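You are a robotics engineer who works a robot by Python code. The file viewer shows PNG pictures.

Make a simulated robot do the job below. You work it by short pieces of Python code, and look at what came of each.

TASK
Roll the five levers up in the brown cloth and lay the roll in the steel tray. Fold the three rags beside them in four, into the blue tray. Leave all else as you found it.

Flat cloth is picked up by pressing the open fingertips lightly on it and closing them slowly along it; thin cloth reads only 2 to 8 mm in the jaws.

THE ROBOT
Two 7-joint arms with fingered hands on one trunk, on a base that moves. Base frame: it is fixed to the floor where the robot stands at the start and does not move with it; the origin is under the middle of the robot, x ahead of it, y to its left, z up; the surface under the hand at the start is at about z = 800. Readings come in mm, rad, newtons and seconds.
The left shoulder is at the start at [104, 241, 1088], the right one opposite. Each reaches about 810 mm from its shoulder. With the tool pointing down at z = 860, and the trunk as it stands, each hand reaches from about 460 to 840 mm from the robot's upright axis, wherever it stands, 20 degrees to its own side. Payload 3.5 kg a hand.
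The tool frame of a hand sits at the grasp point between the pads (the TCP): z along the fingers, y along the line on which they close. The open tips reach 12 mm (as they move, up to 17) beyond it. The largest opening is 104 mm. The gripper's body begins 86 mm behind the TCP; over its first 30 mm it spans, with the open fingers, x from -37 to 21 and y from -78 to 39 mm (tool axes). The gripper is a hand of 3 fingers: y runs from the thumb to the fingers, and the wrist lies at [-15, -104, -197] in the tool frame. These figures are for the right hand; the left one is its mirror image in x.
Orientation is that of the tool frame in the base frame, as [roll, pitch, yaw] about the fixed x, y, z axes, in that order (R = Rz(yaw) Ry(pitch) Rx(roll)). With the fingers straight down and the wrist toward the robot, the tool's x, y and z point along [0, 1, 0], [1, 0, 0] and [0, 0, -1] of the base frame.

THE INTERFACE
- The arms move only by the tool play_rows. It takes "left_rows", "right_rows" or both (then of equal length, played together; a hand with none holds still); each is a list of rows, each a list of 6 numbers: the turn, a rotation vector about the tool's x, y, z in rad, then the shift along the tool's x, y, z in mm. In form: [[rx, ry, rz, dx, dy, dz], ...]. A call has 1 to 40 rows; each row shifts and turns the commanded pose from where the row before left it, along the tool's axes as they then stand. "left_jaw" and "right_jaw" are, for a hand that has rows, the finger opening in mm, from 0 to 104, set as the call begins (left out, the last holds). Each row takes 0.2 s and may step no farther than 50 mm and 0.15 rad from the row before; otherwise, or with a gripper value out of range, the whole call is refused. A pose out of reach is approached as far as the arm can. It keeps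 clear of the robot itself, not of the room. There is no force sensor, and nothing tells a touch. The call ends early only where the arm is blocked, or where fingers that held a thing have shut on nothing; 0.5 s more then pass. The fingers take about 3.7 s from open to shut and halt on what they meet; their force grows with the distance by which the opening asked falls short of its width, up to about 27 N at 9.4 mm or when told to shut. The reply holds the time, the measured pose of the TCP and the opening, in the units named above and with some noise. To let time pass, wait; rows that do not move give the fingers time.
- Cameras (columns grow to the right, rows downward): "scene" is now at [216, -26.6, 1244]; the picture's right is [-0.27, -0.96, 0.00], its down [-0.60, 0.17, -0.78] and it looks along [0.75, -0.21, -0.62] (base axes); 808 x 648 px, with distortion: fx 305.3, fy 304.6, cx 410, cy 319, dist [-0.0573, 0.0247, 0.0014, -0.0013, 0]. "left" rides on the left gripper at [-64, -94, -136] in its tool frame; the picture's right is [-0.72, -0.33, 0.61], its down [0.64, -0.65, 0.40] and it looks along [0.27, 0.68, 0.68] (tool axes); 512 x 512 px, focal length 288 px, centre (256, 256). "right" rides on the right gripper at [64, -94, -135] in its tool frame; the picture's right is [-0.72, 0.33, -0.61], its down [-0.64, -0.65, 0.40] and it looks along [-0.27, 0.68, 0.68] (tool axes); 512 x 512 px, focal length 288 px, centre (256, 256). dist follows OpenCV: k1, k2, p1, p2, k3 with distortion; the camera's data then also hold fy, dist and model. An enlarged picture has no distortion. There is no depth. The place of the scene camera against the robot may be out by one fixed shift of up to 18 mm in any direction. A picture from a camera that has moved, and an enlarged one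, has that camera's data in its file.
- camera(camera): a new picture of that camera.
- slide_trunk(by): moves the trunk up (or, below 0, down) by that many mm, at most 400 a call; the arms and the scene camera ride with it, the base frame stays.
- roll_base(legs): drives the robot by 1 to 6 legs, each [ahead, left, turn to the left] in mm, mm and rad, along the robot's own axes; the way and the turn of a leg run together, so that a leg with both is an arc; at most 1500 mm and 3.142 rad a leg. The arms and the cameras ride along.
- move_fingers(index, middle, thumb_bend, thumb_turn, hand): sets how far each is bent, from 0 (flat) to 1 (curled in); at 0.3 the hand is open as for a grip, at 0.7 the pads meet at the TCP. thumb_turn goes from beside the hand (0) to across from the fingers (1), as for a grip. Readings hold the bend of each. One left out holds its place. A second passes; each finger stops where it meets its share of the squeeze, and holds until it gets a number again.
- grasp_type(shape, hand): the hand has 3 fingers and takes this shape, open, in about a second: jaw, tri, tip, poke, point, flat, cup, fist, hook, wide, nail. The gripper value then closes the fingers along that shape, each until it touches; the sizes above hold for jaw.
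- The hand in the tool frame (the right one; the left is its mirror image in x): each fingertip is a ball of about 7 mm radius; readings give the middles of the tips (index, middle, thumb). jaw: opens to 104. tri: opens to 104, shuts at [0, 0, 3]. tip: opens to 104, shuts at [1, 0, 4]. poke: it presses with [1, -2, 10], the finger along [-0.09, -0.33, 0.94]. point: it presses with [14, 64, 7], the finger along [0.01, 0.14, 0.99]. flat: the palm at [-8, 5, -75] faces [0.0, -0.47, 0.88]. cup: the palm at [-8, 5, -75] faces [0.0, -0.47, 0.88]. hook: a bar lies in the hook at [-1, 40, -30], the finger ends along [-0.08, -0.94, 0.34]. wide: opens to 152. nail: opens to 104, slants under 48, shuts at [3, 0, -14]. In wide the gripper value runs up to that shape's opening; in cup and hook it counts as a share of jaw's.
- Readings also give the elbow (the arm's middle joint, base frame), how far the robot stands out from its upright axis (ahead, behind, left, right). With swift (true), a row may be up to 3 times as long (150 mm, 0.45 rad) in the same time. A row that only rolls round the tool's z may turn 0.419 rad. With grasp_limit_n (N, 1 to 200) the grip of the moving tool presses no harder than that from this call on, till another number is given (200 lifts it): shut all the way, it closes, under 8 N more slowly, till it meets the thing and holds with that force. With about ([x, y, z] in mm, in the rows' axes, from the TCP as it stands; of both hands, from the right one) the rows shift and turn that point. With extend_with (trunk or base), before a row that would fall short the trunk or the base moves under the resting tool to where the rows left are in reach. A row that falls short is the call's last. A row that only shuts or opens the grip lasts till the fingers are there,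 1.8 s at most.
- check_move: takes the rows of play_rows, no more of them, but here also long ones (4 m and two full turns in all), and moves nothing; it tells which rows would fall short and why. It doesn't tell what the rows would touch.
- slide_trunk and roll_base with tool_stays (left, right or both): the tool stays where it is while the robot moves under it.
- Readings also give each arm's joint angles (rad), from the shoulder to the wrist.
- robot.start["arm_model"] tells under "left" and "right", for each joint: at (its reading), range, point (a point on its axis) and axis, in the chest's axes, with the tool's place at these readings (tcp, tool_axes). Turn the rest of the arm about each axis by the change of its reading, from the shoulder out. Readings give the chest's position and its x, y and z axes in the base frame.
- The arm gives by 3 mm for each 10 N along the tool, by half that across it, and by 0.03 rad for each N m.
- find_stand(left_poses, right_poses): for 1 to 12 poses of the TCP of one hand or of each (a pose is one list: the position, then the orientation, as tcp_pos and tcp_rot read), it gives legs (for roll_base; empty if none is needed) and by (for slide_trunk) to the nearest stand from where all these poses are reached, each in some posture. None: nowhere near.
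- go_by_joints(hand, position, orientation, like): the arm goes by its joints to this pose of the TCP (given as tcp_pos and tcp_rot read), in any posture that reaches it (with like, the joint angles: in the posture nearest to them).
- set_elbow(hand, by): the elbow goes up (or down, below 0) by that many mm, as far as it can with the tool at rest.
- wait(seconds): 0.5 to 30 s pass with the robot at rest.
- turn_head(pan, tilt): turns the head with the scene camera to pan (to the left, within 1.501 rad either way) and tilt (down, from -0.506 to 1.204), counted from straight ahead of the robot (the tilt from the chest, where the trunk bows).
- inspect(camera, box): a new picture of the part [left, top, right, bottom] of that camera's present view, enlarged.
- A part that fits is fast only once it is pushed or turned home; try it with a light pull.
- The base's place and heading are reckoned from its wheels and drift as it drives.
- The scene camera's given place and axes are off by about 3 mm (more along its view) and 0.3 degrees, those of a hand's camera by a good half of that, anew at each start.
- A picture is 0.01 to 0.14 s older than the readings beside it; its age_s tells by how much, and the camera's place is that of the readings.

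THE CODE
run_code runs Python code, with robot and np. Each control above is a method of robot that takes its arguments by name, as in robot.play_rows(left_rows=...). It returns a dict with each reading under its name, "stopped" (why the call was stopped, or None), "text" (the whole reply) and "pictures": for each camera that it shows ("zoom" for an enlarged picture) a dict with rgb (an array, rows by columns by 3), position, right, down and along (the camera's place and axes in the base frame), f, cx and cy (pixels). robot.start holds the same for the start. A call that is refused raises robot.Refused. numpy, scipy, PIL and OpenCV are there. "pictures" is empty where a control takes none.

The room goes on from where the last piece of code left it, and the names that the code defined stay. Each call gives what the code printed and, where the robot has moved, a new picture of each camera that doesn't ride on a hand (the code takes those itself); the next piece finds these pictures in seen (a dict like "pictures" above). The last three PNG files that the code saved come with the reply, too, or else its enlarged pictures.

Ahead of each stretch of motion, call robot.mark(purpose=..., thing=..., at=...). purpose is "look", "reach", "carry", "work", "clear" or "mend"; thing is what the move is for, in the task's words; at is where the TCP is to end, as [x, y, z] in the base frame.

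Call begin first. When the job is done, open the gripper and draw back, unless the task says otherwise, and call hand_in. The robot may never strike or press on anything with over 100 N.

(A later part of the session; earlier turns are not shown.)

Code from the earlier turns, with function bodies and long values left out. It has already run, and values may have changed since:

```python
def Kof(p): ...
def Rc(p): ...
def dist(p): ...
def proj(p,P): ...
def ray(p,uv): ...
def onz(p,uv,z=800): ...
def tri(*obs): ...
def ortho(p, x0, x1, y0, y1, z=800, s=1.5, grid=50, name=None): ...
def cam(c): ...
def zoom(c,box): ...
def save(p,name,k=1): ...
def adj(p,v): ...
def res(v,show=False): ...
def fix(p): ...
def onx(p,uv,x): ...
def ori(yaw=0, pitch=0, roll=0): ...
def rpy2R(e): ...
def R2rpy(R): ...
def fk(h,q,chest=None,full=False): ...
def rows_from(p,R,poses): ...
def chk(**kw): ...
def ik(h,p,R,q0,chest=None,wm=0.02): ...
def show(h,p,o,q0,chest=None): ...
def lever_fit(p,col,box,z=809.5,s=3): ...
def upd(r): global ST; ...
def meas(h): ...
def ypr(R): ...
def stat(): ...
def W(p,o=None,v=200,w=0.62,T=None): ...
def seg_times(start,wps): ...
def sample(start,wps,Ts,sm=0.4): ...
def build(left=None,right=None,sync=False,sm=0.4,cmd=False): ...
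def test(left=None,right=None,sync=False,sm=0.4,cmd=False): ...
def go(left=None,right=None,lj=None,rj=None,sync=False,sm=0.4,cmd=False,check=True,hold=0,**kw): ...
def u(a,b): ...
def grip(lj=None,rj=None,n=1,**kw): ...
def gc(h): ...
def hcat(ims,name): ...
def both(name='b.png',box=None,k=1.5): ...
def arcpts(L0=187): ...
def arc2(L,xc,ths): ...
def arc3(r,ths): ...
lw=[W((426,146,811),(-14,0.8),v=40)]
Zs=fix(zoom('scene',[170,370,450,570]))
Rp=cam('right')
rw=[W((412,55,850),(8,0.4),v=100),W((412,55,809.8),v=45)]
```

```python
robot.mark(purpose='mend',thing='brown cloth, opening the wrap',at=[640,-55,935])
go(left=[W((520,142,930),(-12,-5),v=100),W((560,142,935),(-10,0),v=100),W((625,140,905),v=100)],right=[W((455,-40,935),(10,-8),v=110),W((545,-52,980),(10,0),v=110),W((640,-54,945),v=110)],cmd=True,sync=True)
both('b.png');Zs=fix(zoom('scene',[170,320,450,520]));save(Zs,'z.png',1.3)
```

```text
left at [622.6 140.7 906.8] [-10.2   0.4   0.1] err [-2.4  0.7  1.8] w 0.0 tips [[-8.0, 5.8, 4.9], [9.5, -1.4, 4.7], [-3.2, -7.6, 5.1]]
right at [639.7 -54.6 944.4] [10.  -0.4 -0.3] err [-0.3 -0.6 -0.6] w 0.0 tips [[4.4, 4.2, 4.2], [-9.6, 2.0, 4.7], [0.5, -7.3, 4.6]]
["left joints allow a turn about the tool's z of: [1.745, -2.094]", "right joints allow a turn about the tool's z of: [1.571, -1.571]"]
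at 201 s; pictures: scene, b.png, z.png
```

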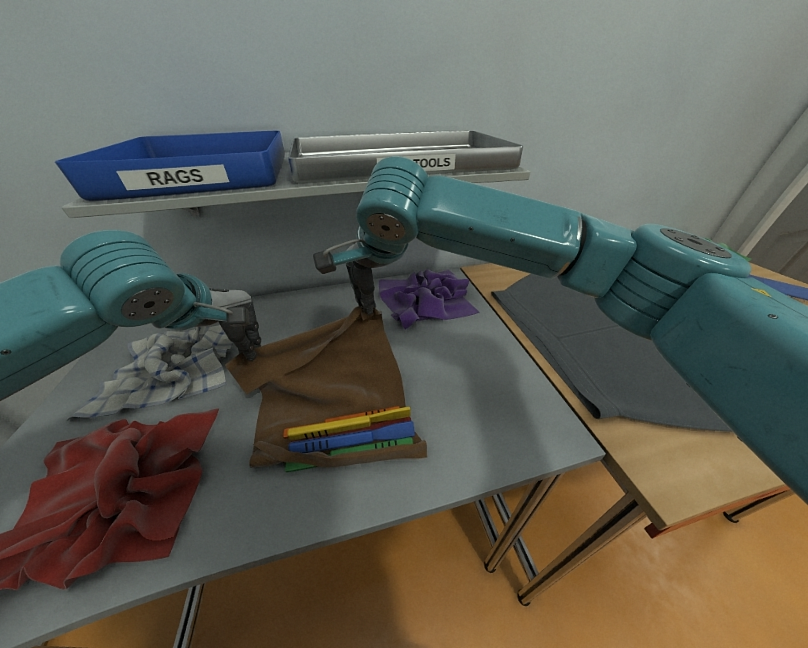

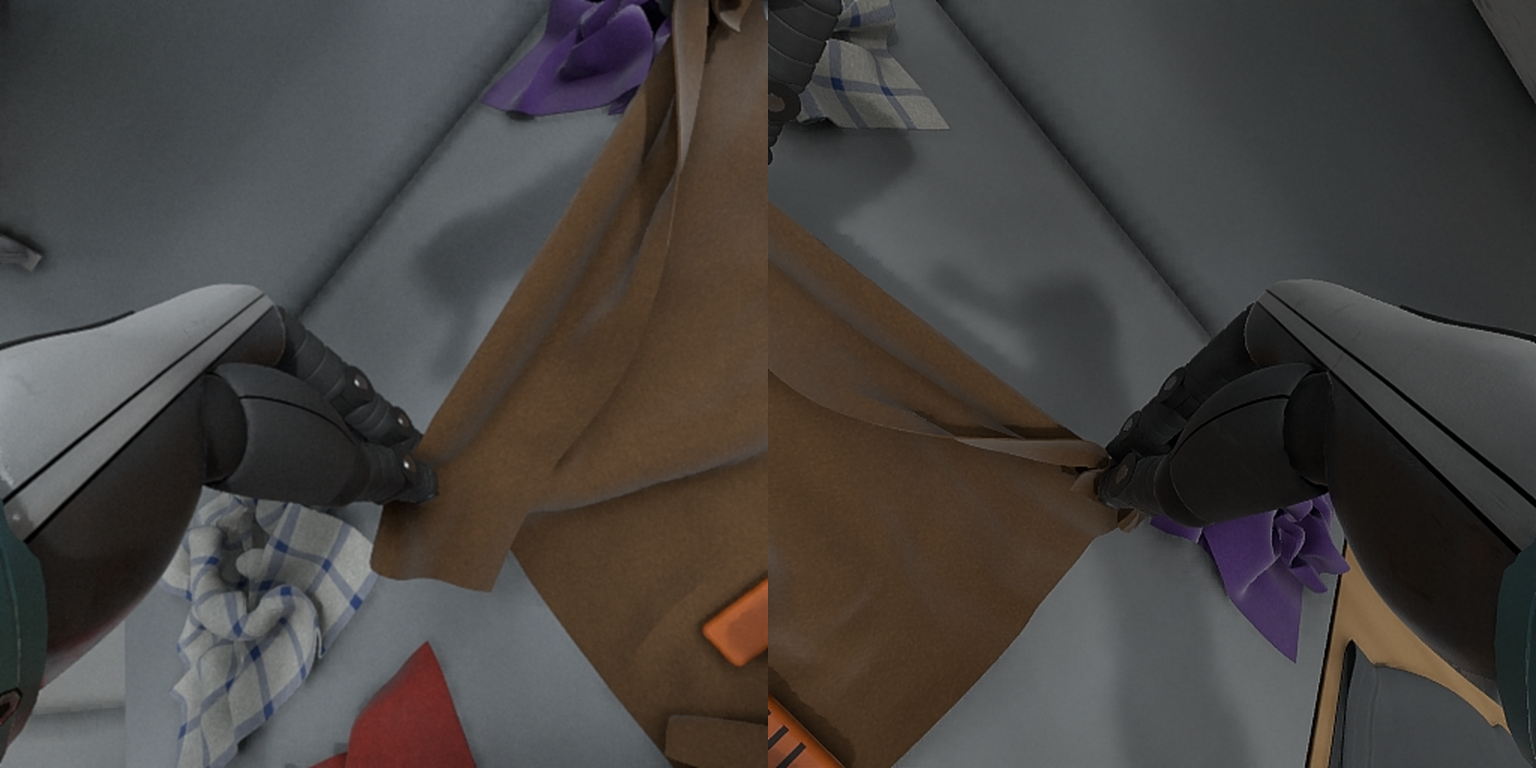

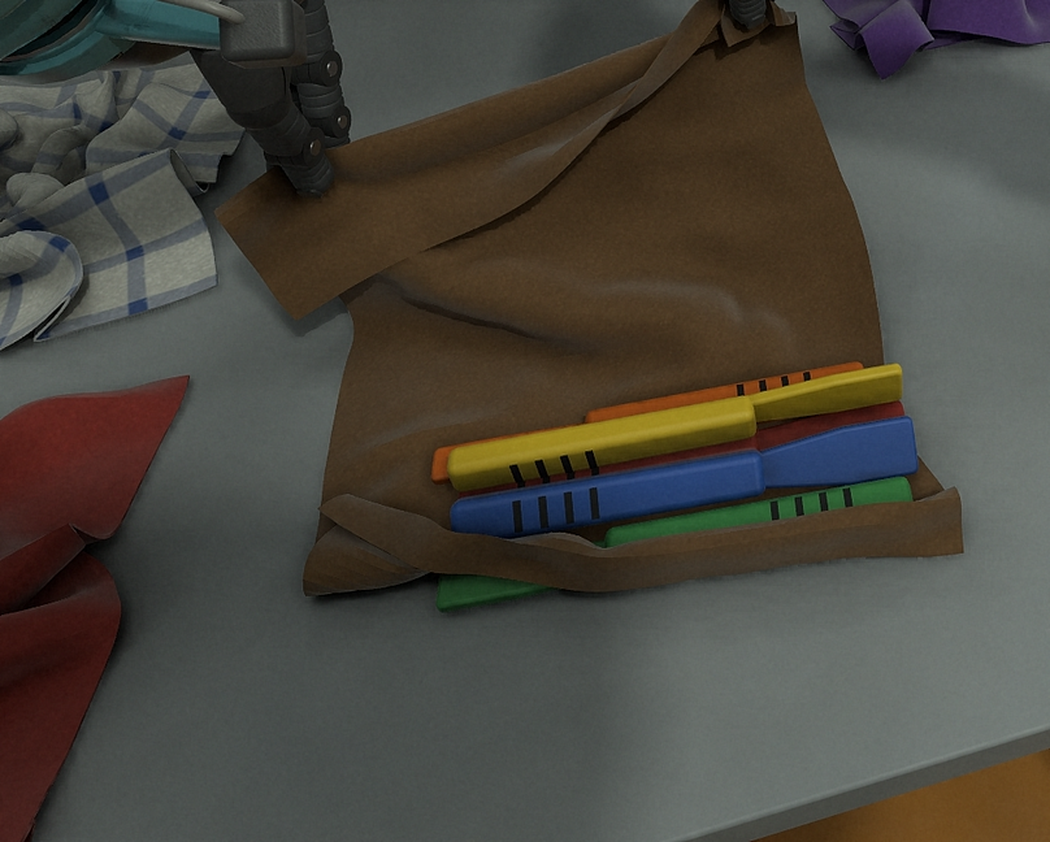

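```python
go(left=[W((652,140,865),v=90),W((664,140,822),v=70)],right=[W((688,-56,885),v=90),W((708,-57,822),v=70)],cmd=True,sync=True)
robot.mark(purpose='mend',thing='brown cloth, letting go',at=[640,-110,890])
grip(lj=26,rj=26)
go(left=[W((668,140,860),v=100),W((620,185,900),(-15,-5))],right=[W((712,-57,860),v=100),W((620,-130,900),(15,-5))],cmd=True,sync=True,lj=34,rj=34)
both('b.png');Zs=fix(zoom('scene',[220,380,450,490]));save(Zs,'z.png',1.6)
Zs2=fix(zoom('scene',[170,290,450,510]));hcat([ortho(Zs2,420,780,-130,210,z=802,s=2.2,grid=20),ortho(Zs,420,600,-130,210,z=815,s=2.2,grid=20)],'o1.png')
```

```text
left at [662.2 140.2 823.4] [-10.2   0.4   0.1] err [-1.8  0.2  1.4] w 0.0 tips [[-8.0, 5.8, 4.9], [9.5, -1.4, 4.7], [-3.2, -7.6, 5.1]]
right at [708.1 -57.1 821.7] [10.1 -0.4 -0.2] err [ 0.1 -0.1 -0.3] w 0.0 tips [[4.4, 4.2, 4.2], [-9.2, 2.2, 5.1], [0.9, -6.9, 3.6]]
["left joints allow a turn about the tool's z of: [1.396, -1.571]", "right joints allow a turn about the tool's z of: [0.873, -0.873]"]
left grip w 27.9 at [662.2 141.4 823.7] tips [[-6.2, 19.9, 3.9], [10.8, 19.8, 3.7], [-0.4, -21.7, 2.5]] t 207.4
right grip w 26.8 at [708.3 -58.4 821.6] tips [[5.5, 20.4, 4.0], [-10.9, 20.9, 3.6], [0.1, -20.9, 3.8]] t 207.4
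left at [618.1 185.8 901.3] [-15.   -4.5  -0. ] err [-1.9  0.8  1.3] w 34.5 tips [[-5.6, 24.3, 4.2], [10.6, 23.2, 4.2], [-0.4, -24.2, 3.3]]
right at [ 620.  -131.2  899.6] [14.9 -5.1 -0.2] err [ 0.  -1.2 -0.4] w 34.8 tips [[6.9, 24.7, 3.9], [-10.7, 24.2, 4.5], [0.3, -25.1, 3.5]]
["left joints allow a turn about the tool's z of: [1.571, -2.269]", "right joints allow a turn about the tool's z of: [1.92, -1.571]"]
at 210 s; pictures: scene, b.png, z.png, o1.png
```

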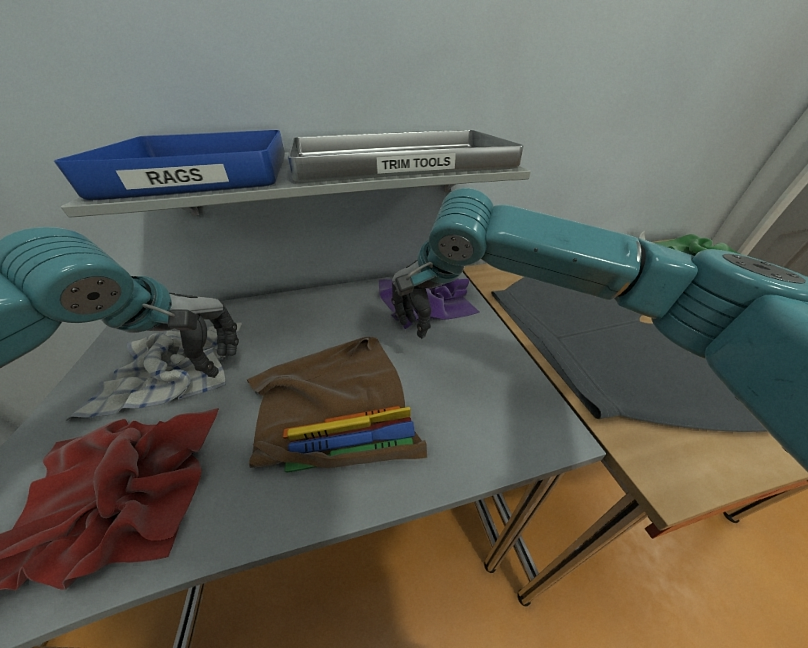

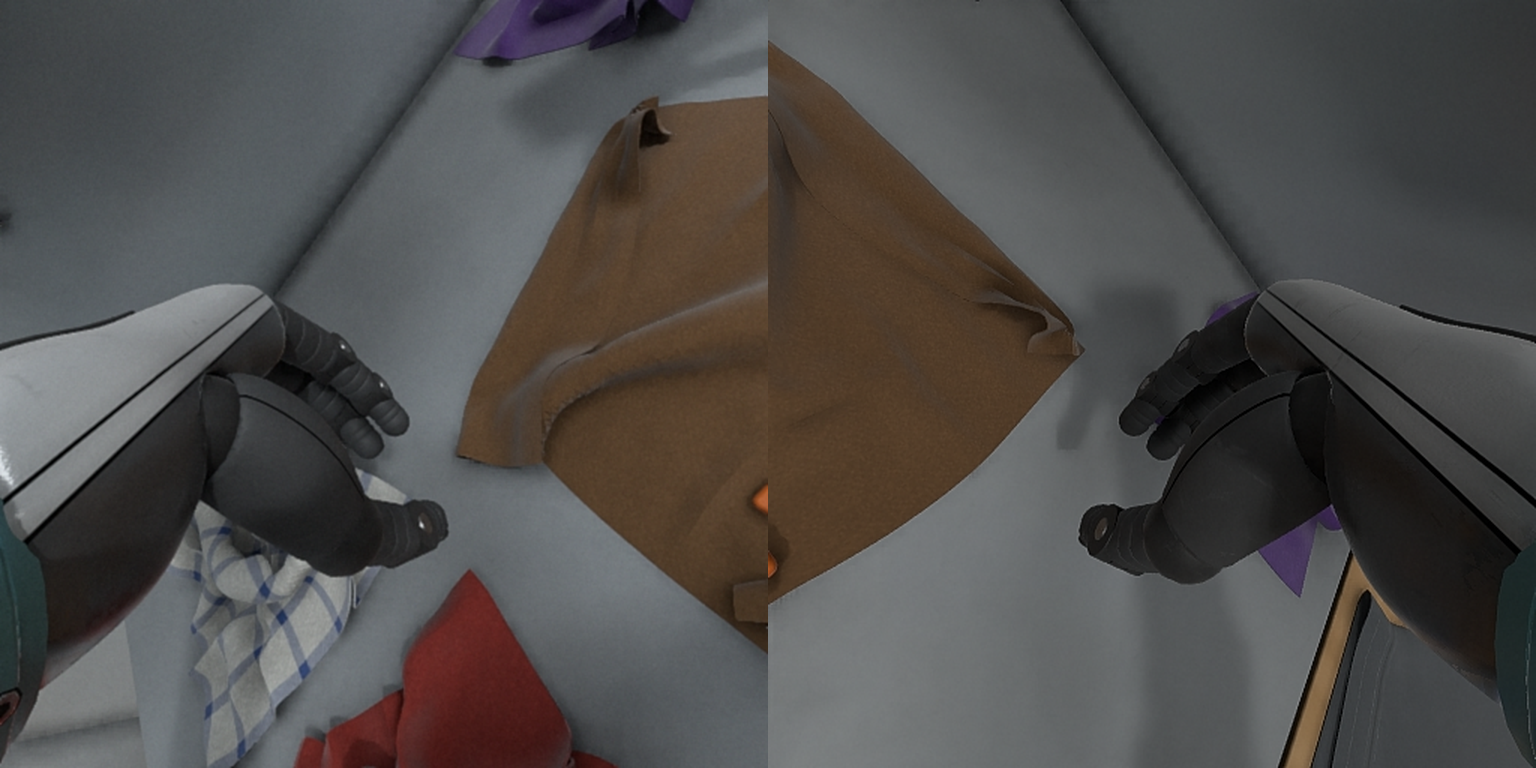

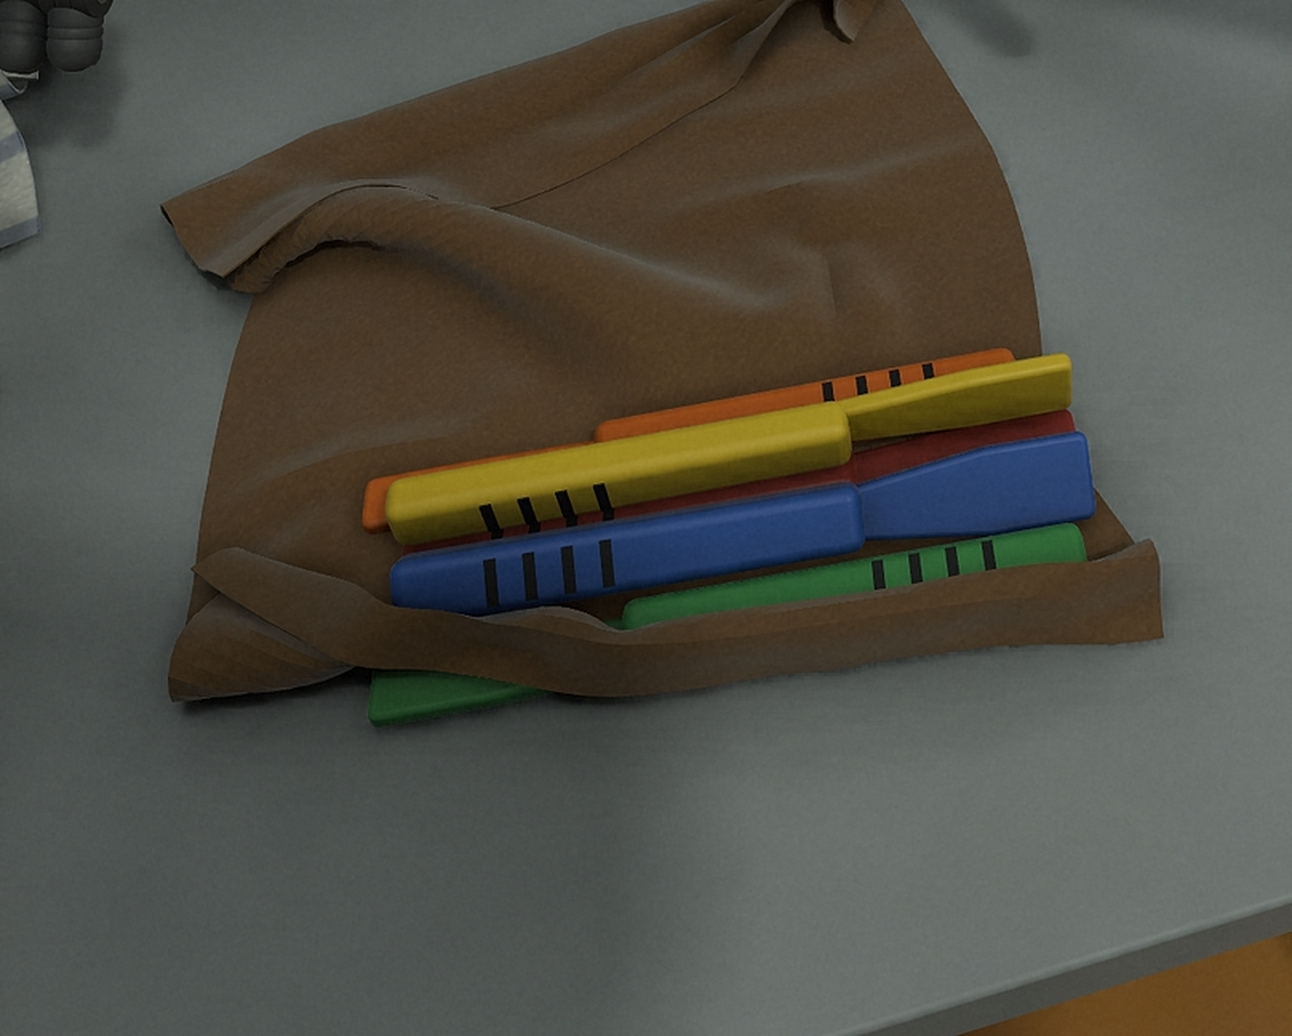

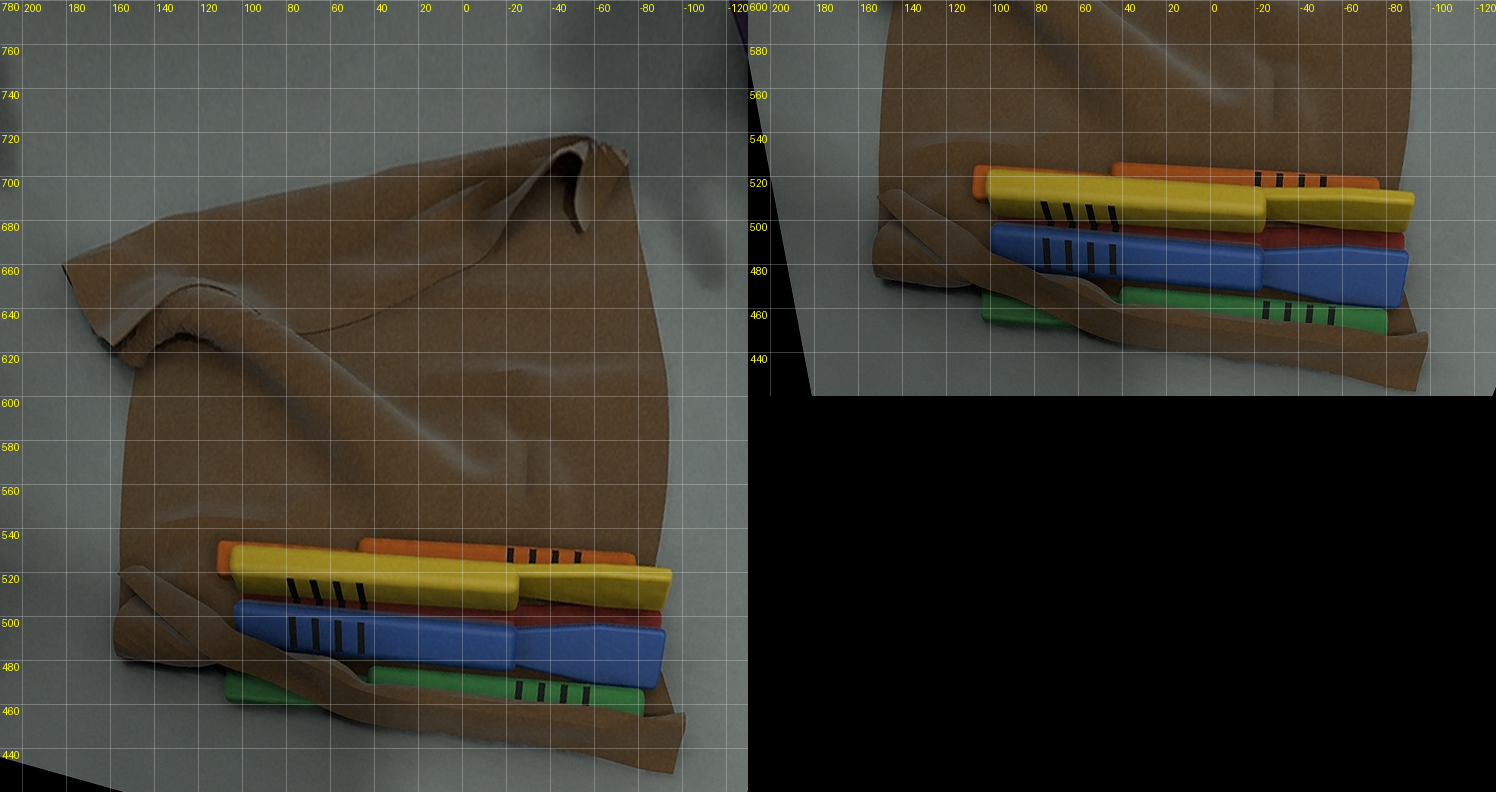

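```python
robot.mark(purpose='mend',thing='brown cloth, smoothing it; yellow lever',at=[682,160,812])
go(left=[W((658,140,850),(-20,0)),W((658,140,830),v=80)],right=[W((512,20,875),(5,0))],lj=4,rj=30,sync=False)
go(left=[W((658,140,812.5),v=40),W((682,160,812.5),v=35)],sm=0.2)
both('b.png')
Zs2=fix(zoom('scene',[170,290,450,510]));save(Zs2,'z.png',1.3)
```

```text
left at [657.3 140.4 829.8] [-19.9  -0.3   0.1] err [-0.7  0.4 -0.2] w 3.5 tips [[-6.2, 9.4, 4.1], [10.9, 9.3, 4.1], [0.2, -9.9, 2.9]]
right at [512.   20.8 875.3] [ 4.9  0.2 -0. ] err [0.  0.8 0.3] w 31.7 tips [[6.1, 22.2, 4.8], [-10.5, 22.0, 3.2], [0.7, -23.5, 2.8]]
["left joints allow a turn about the tool's z of: [1.222, -1.92]", "right joints allow a turn about the tool's z of: [1.222, -2.967]"]
left at [682.1 160.3 813.2] [-19.9  -0.3   0.1] err [0.1 0.3 0.7] w 3.7 tips [[-6.2, 9.4, 4.1], [10.9, 9.3, 4.1], [0.2, -9.9, 2.9]]
["left joints allow a turn about the tool's z of: [1.047, -1.745]"]
at 214 s; pictures: scene, b.png, z.png
```

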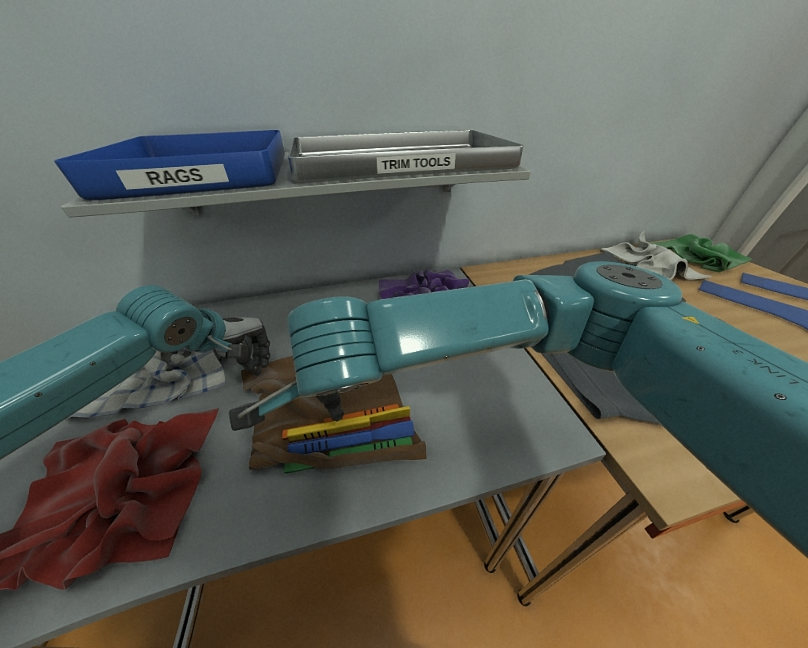

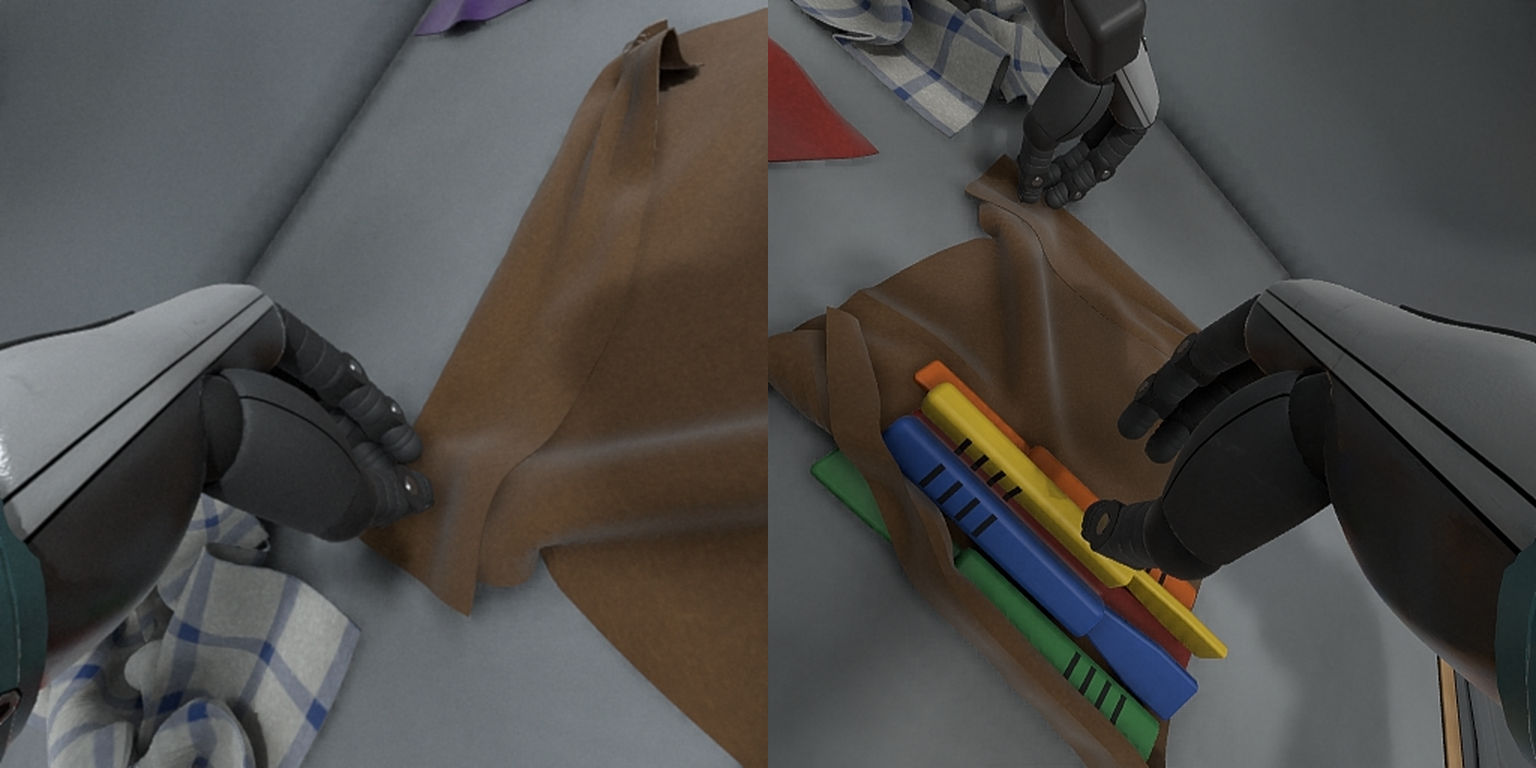

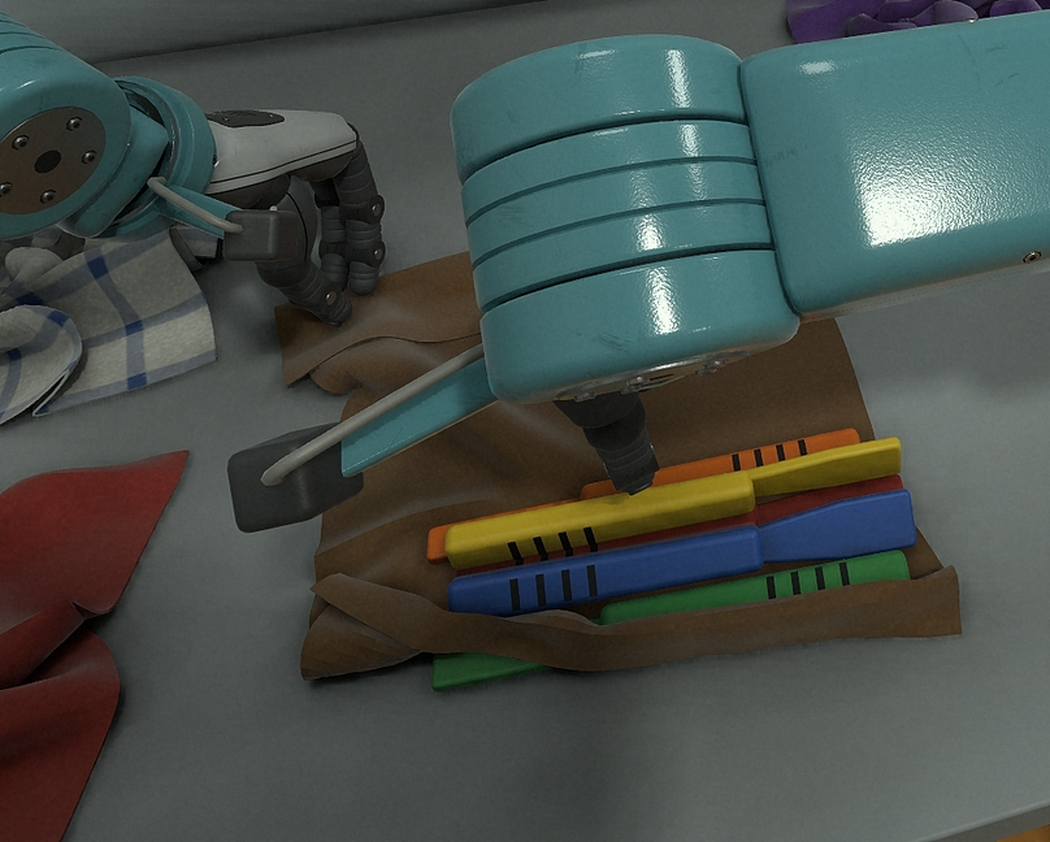

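```python
go(left=[W((712,166,812),v=35)],sm=0.2,cmd=True)
both('b.png')
Lp=cam('left');Rp=cam('right');Zs=fix(zoom('scene',[260,390,440,490]));Zr=zoom('right',[0,210,320,512])
save(Zs,'z.png',1.5);save(Zr,'r.png',2)
```

```text
left at [711.6 166.3 812.6] [-19.9  -0.4   0.1] err [-0.4  0.3  0.6] w 3.3 tips [[-6.7, 7.5, 4.2], [10.9, 9.3, 4.1], [0.2, -9.9, 2.9]]
["left joints allow a turn about the tool's z of: [0.698, -1.396]"]
at 219 s; pictures: scene, b.png, z.png, r.png
```

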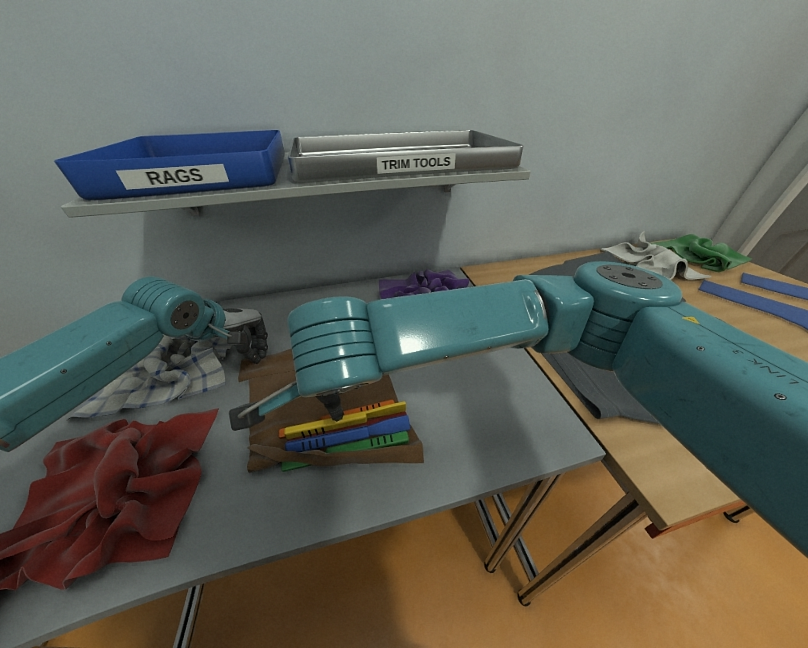

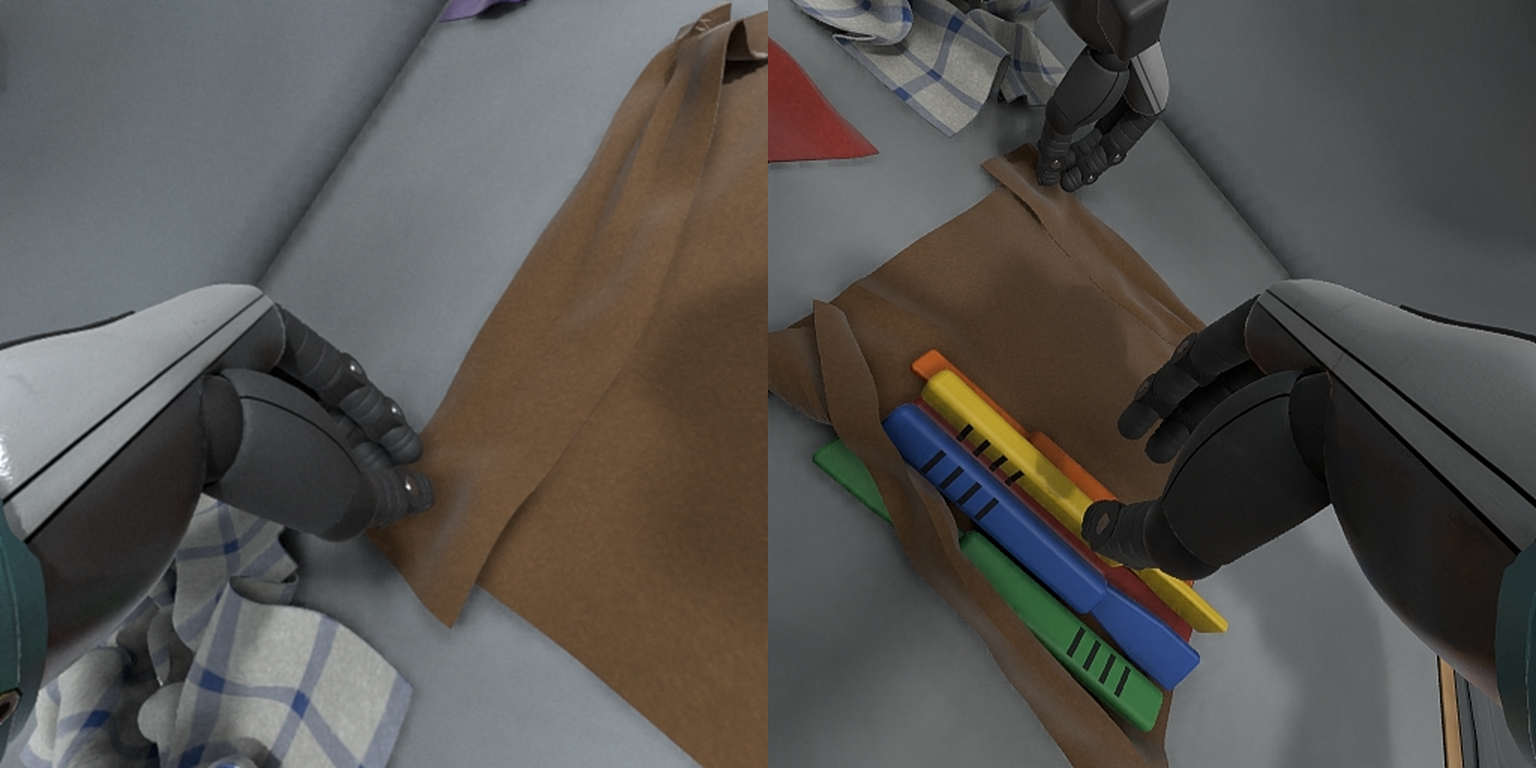

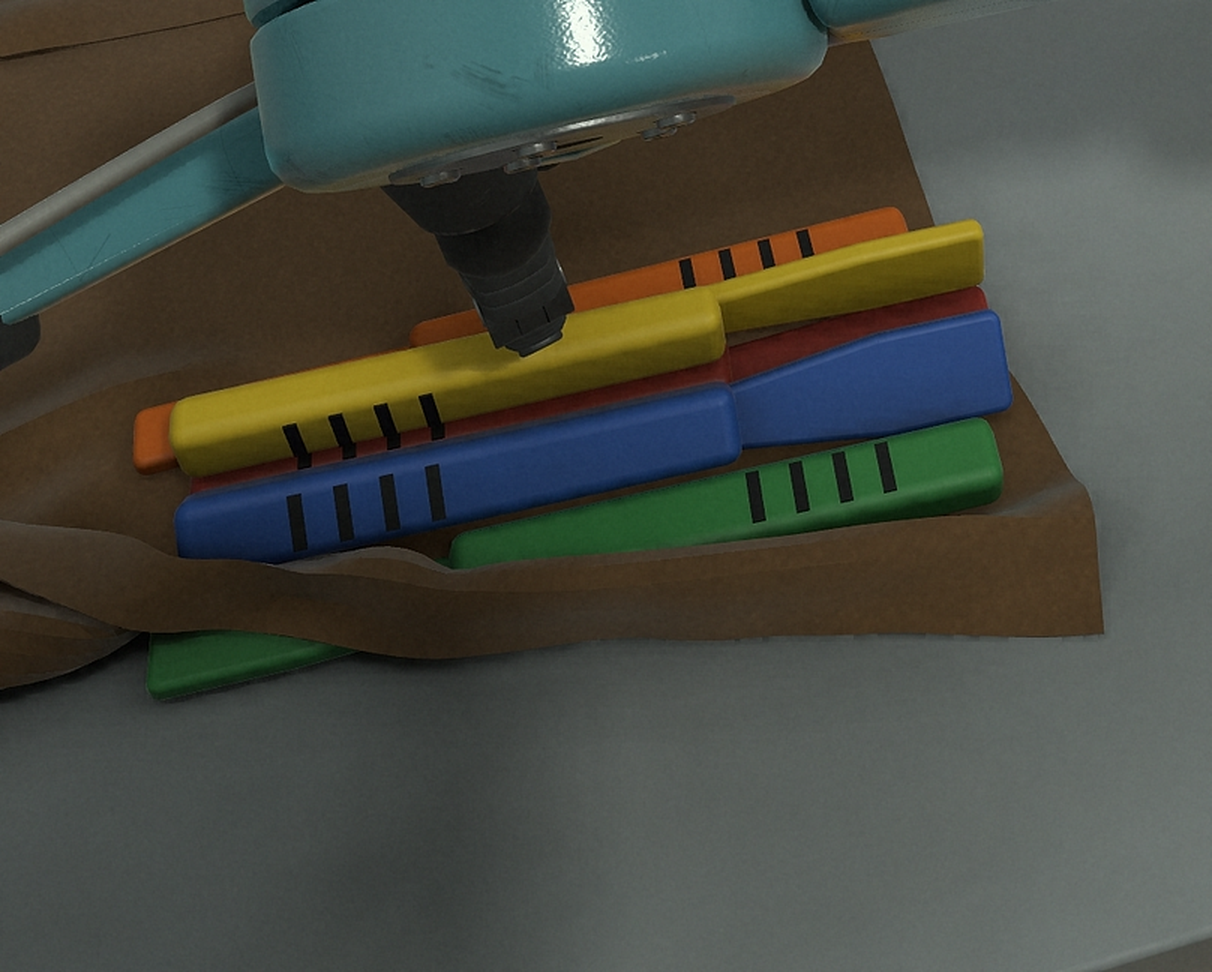

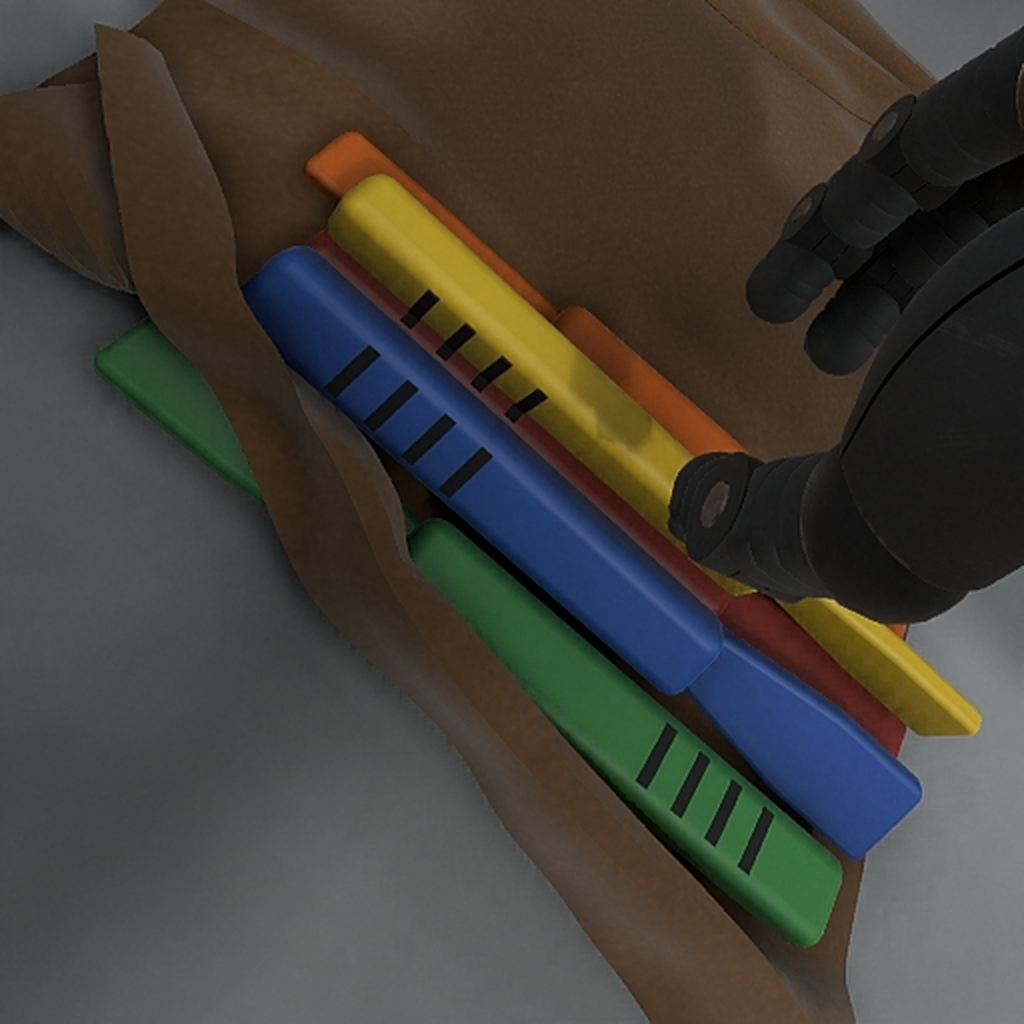

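```python
def T2(a,b): 
    X,e=tri((Zs,((a[0]+.5)/1.5-.5,(a[1]+.5)/1.5-.5)),(Zr,((b[0]+.5)/2-.5,(b[1]+.5)/2-.5)));return X,e
for n,a,b in [('y1',(297,446),(420,309)),('y4',(433,417),(527,405)),('y4top',(427,395),(541,392)),('y4bot',(439,438),(513,419)),('b1',(297,522),(353,372)),('b4',(435,492),(466,472)),('b4far',(432,466),(486,451)),('b4near',(438,518),(446,494)),('g1',(887,467),(757,841)),('g4',(755,497),(657,756)),('ytip',(978,224),(978,716)),('gtip',(150,692),(97,362)),('otip',(138,462),(306,166))]:
    print(n,*T2(a,b))
print(onz(Zs,[(804/1.5,243/1.5),(686/1.5,273/1.5)],814))
Zs2=fix(zoom('scene',[170,290,450,510]))
hcat([ortho(p,420,780,-130,230,z=802,s=2.1,grid=20) for p in (Lp,Rp)],'o1.png')
```

```text
y1 [505.5  77.6 817.5] [0.1 0.1]
y4 [504.4  47.2 818. ] [0.3 0.3]
y4top [505.8  47.4 824.5] [0. 0.]
y4bot [502.5  46.9 812.2] [0.5 0.5]
b1 [487.1  77.9 816.7] [0.1 0.1]
b4 [485.9  48.  817. ] [0.2 0.2]
b4far [490.6  47.9 819.9] [0.1 0.1]
b4near [481.   48.  814.6] [0.2 0.2]
g1 [466.6 -51.3 813.4] [0.3 0.3]
g4 [467.5 -21.  813.4] [0.3 0.3]
ytip [513.  -85.4 830.8] [0.6 0.6]
gtip [464.7 111.3 802.7] [0. 0.]
otip [521.  117.2 802.5] [0.6 0.6]
[[530.4 -44.7 814. ]
 [529.7 -14.8 814. ]]
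at 221 s; pictures: o1.png
```

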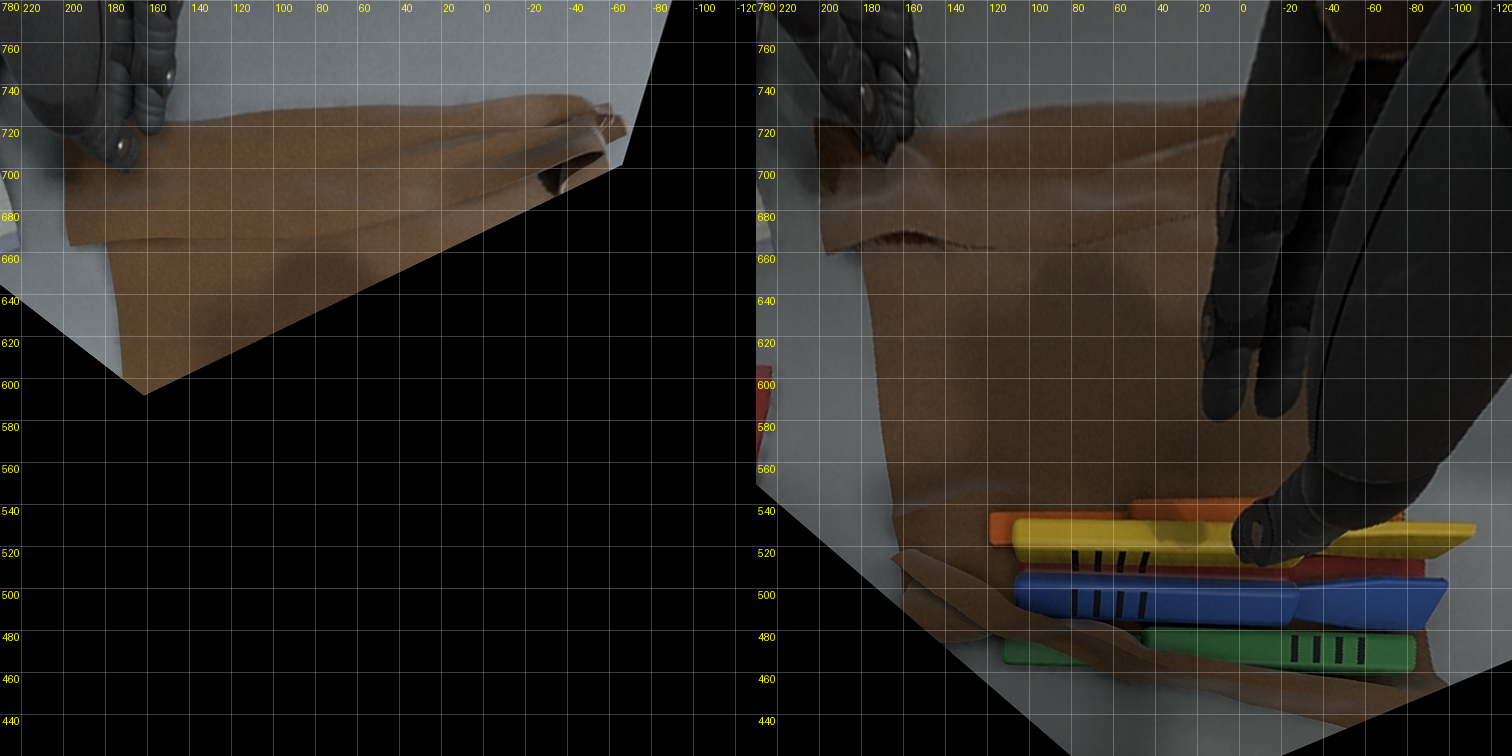

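```python
robot.mark(purpose='mend',thing='orange lever',at=[513,8,836])
go(left=[W((712,166,850),v=100),W((640,235,900),(-25,0))],right=[W((515,8,850),(1.3,-20),v=80)],cmd=True,lj=30)
Lp=cam('left');Rp=cam('right');Zs2=fix(zoom('scene',[170,290,450,510]))
hcat([ortho(p,420,780,-130,230,z=802,s=1.5,grid=20) for p in (Lp,Rp,Zs2)],'o1.png')
```

```text
left at [640.2 235.9 900. ] [-25.2   0.1  -0. ] err [0.2 0.9 0. ] w 28.8 tips [[-6.0, 21.8, 4.2], [11.8, 22.2, 4.7], [0.5, -22.7, 2.8]]
right at [514.7   8.5 850.3] [  1.4 -19.9   0.2] err [-0.3  0.5  0.3] w 31.7 tips [[6.1, 22.2, 4.8], [-10.5, 22.0, 3.2], [0.7, -23.5, 2.8]]
["left joints allow a turn about the tool's z of: [1.222, -2.443]", "right joints allow a turn about the tool's z of: [1.396, -2.094]"]
at 224 s; pictures: scene, o1.png
```

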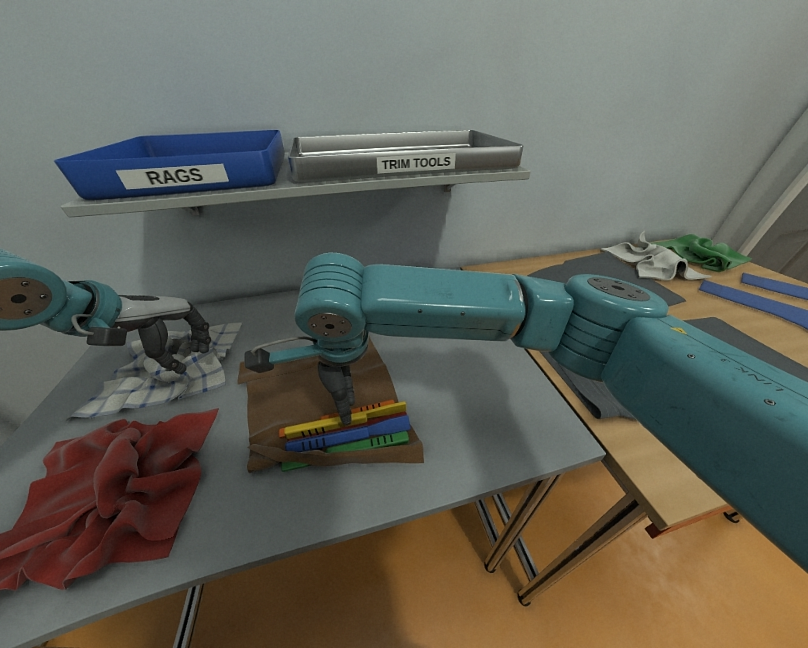

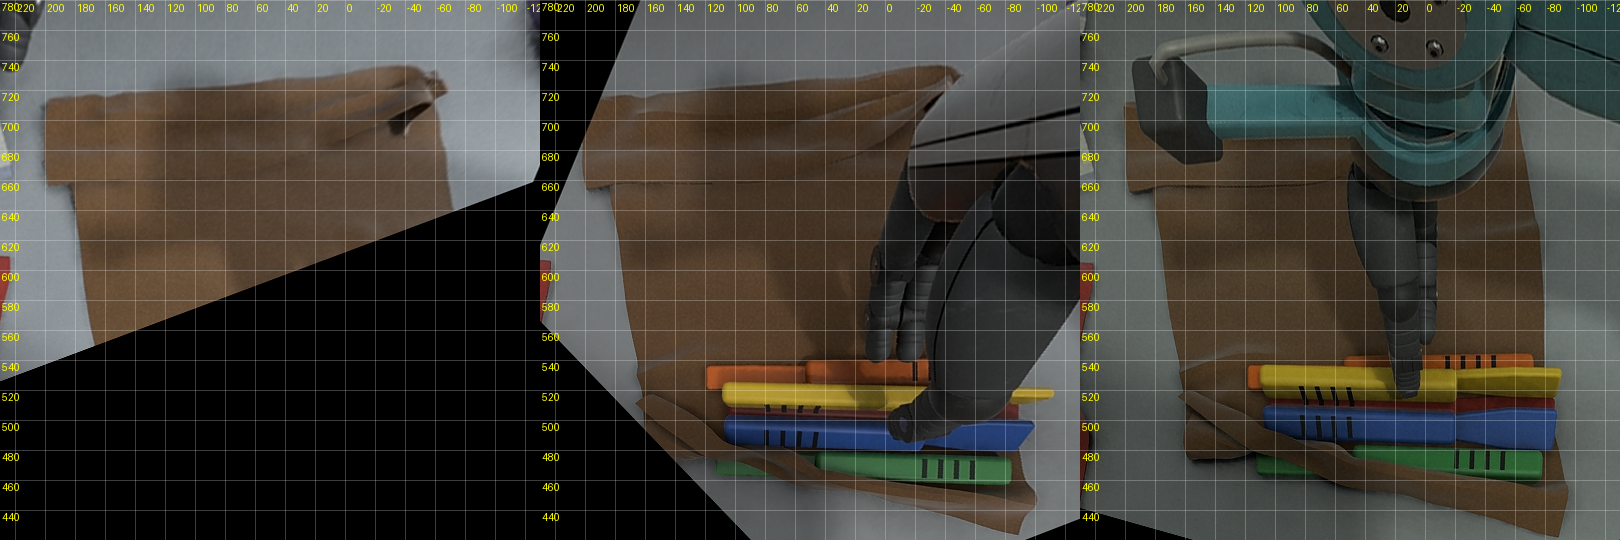

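```python
go(right=[W((511.5,10,831.3),(1.3,-20),v=30)],sm=0.2,hold=1)
go(right=[W((541,20,831.3),(2.3,-20),v=40)],sm=0.2,cmd=True)
both('b.png');save(fix(zoom('scene',[230,370,440,490])),'z.png',1.3)
```

```text
right at [512.4  10.1 832.5] [  1.2 -19.8  -0.2] err [0.9 0.1 1.2] w 31.7 tips [[5.9, 21.1, 4.7], [-10.5, 22.0, 3.2], [0.7, -23.5, 2.8]]
["right joints allow a turn about the tool's z of: [1.396, -2.094]"]
right at [541.1  20.3 831.2] [  2.2 -20.   -0.4] err [ 0.1  0.3 -0.1] w 31.7 tips [[6.4, 22.2, 3.3], [-10.5, 22.0, 3.2], [0.7, -23.5, 2.8]]
["right joints allow a turn about the tool's z of: [1.047, -1.745]"]
at 227 s; pictures: scene, b.png, z.png
```

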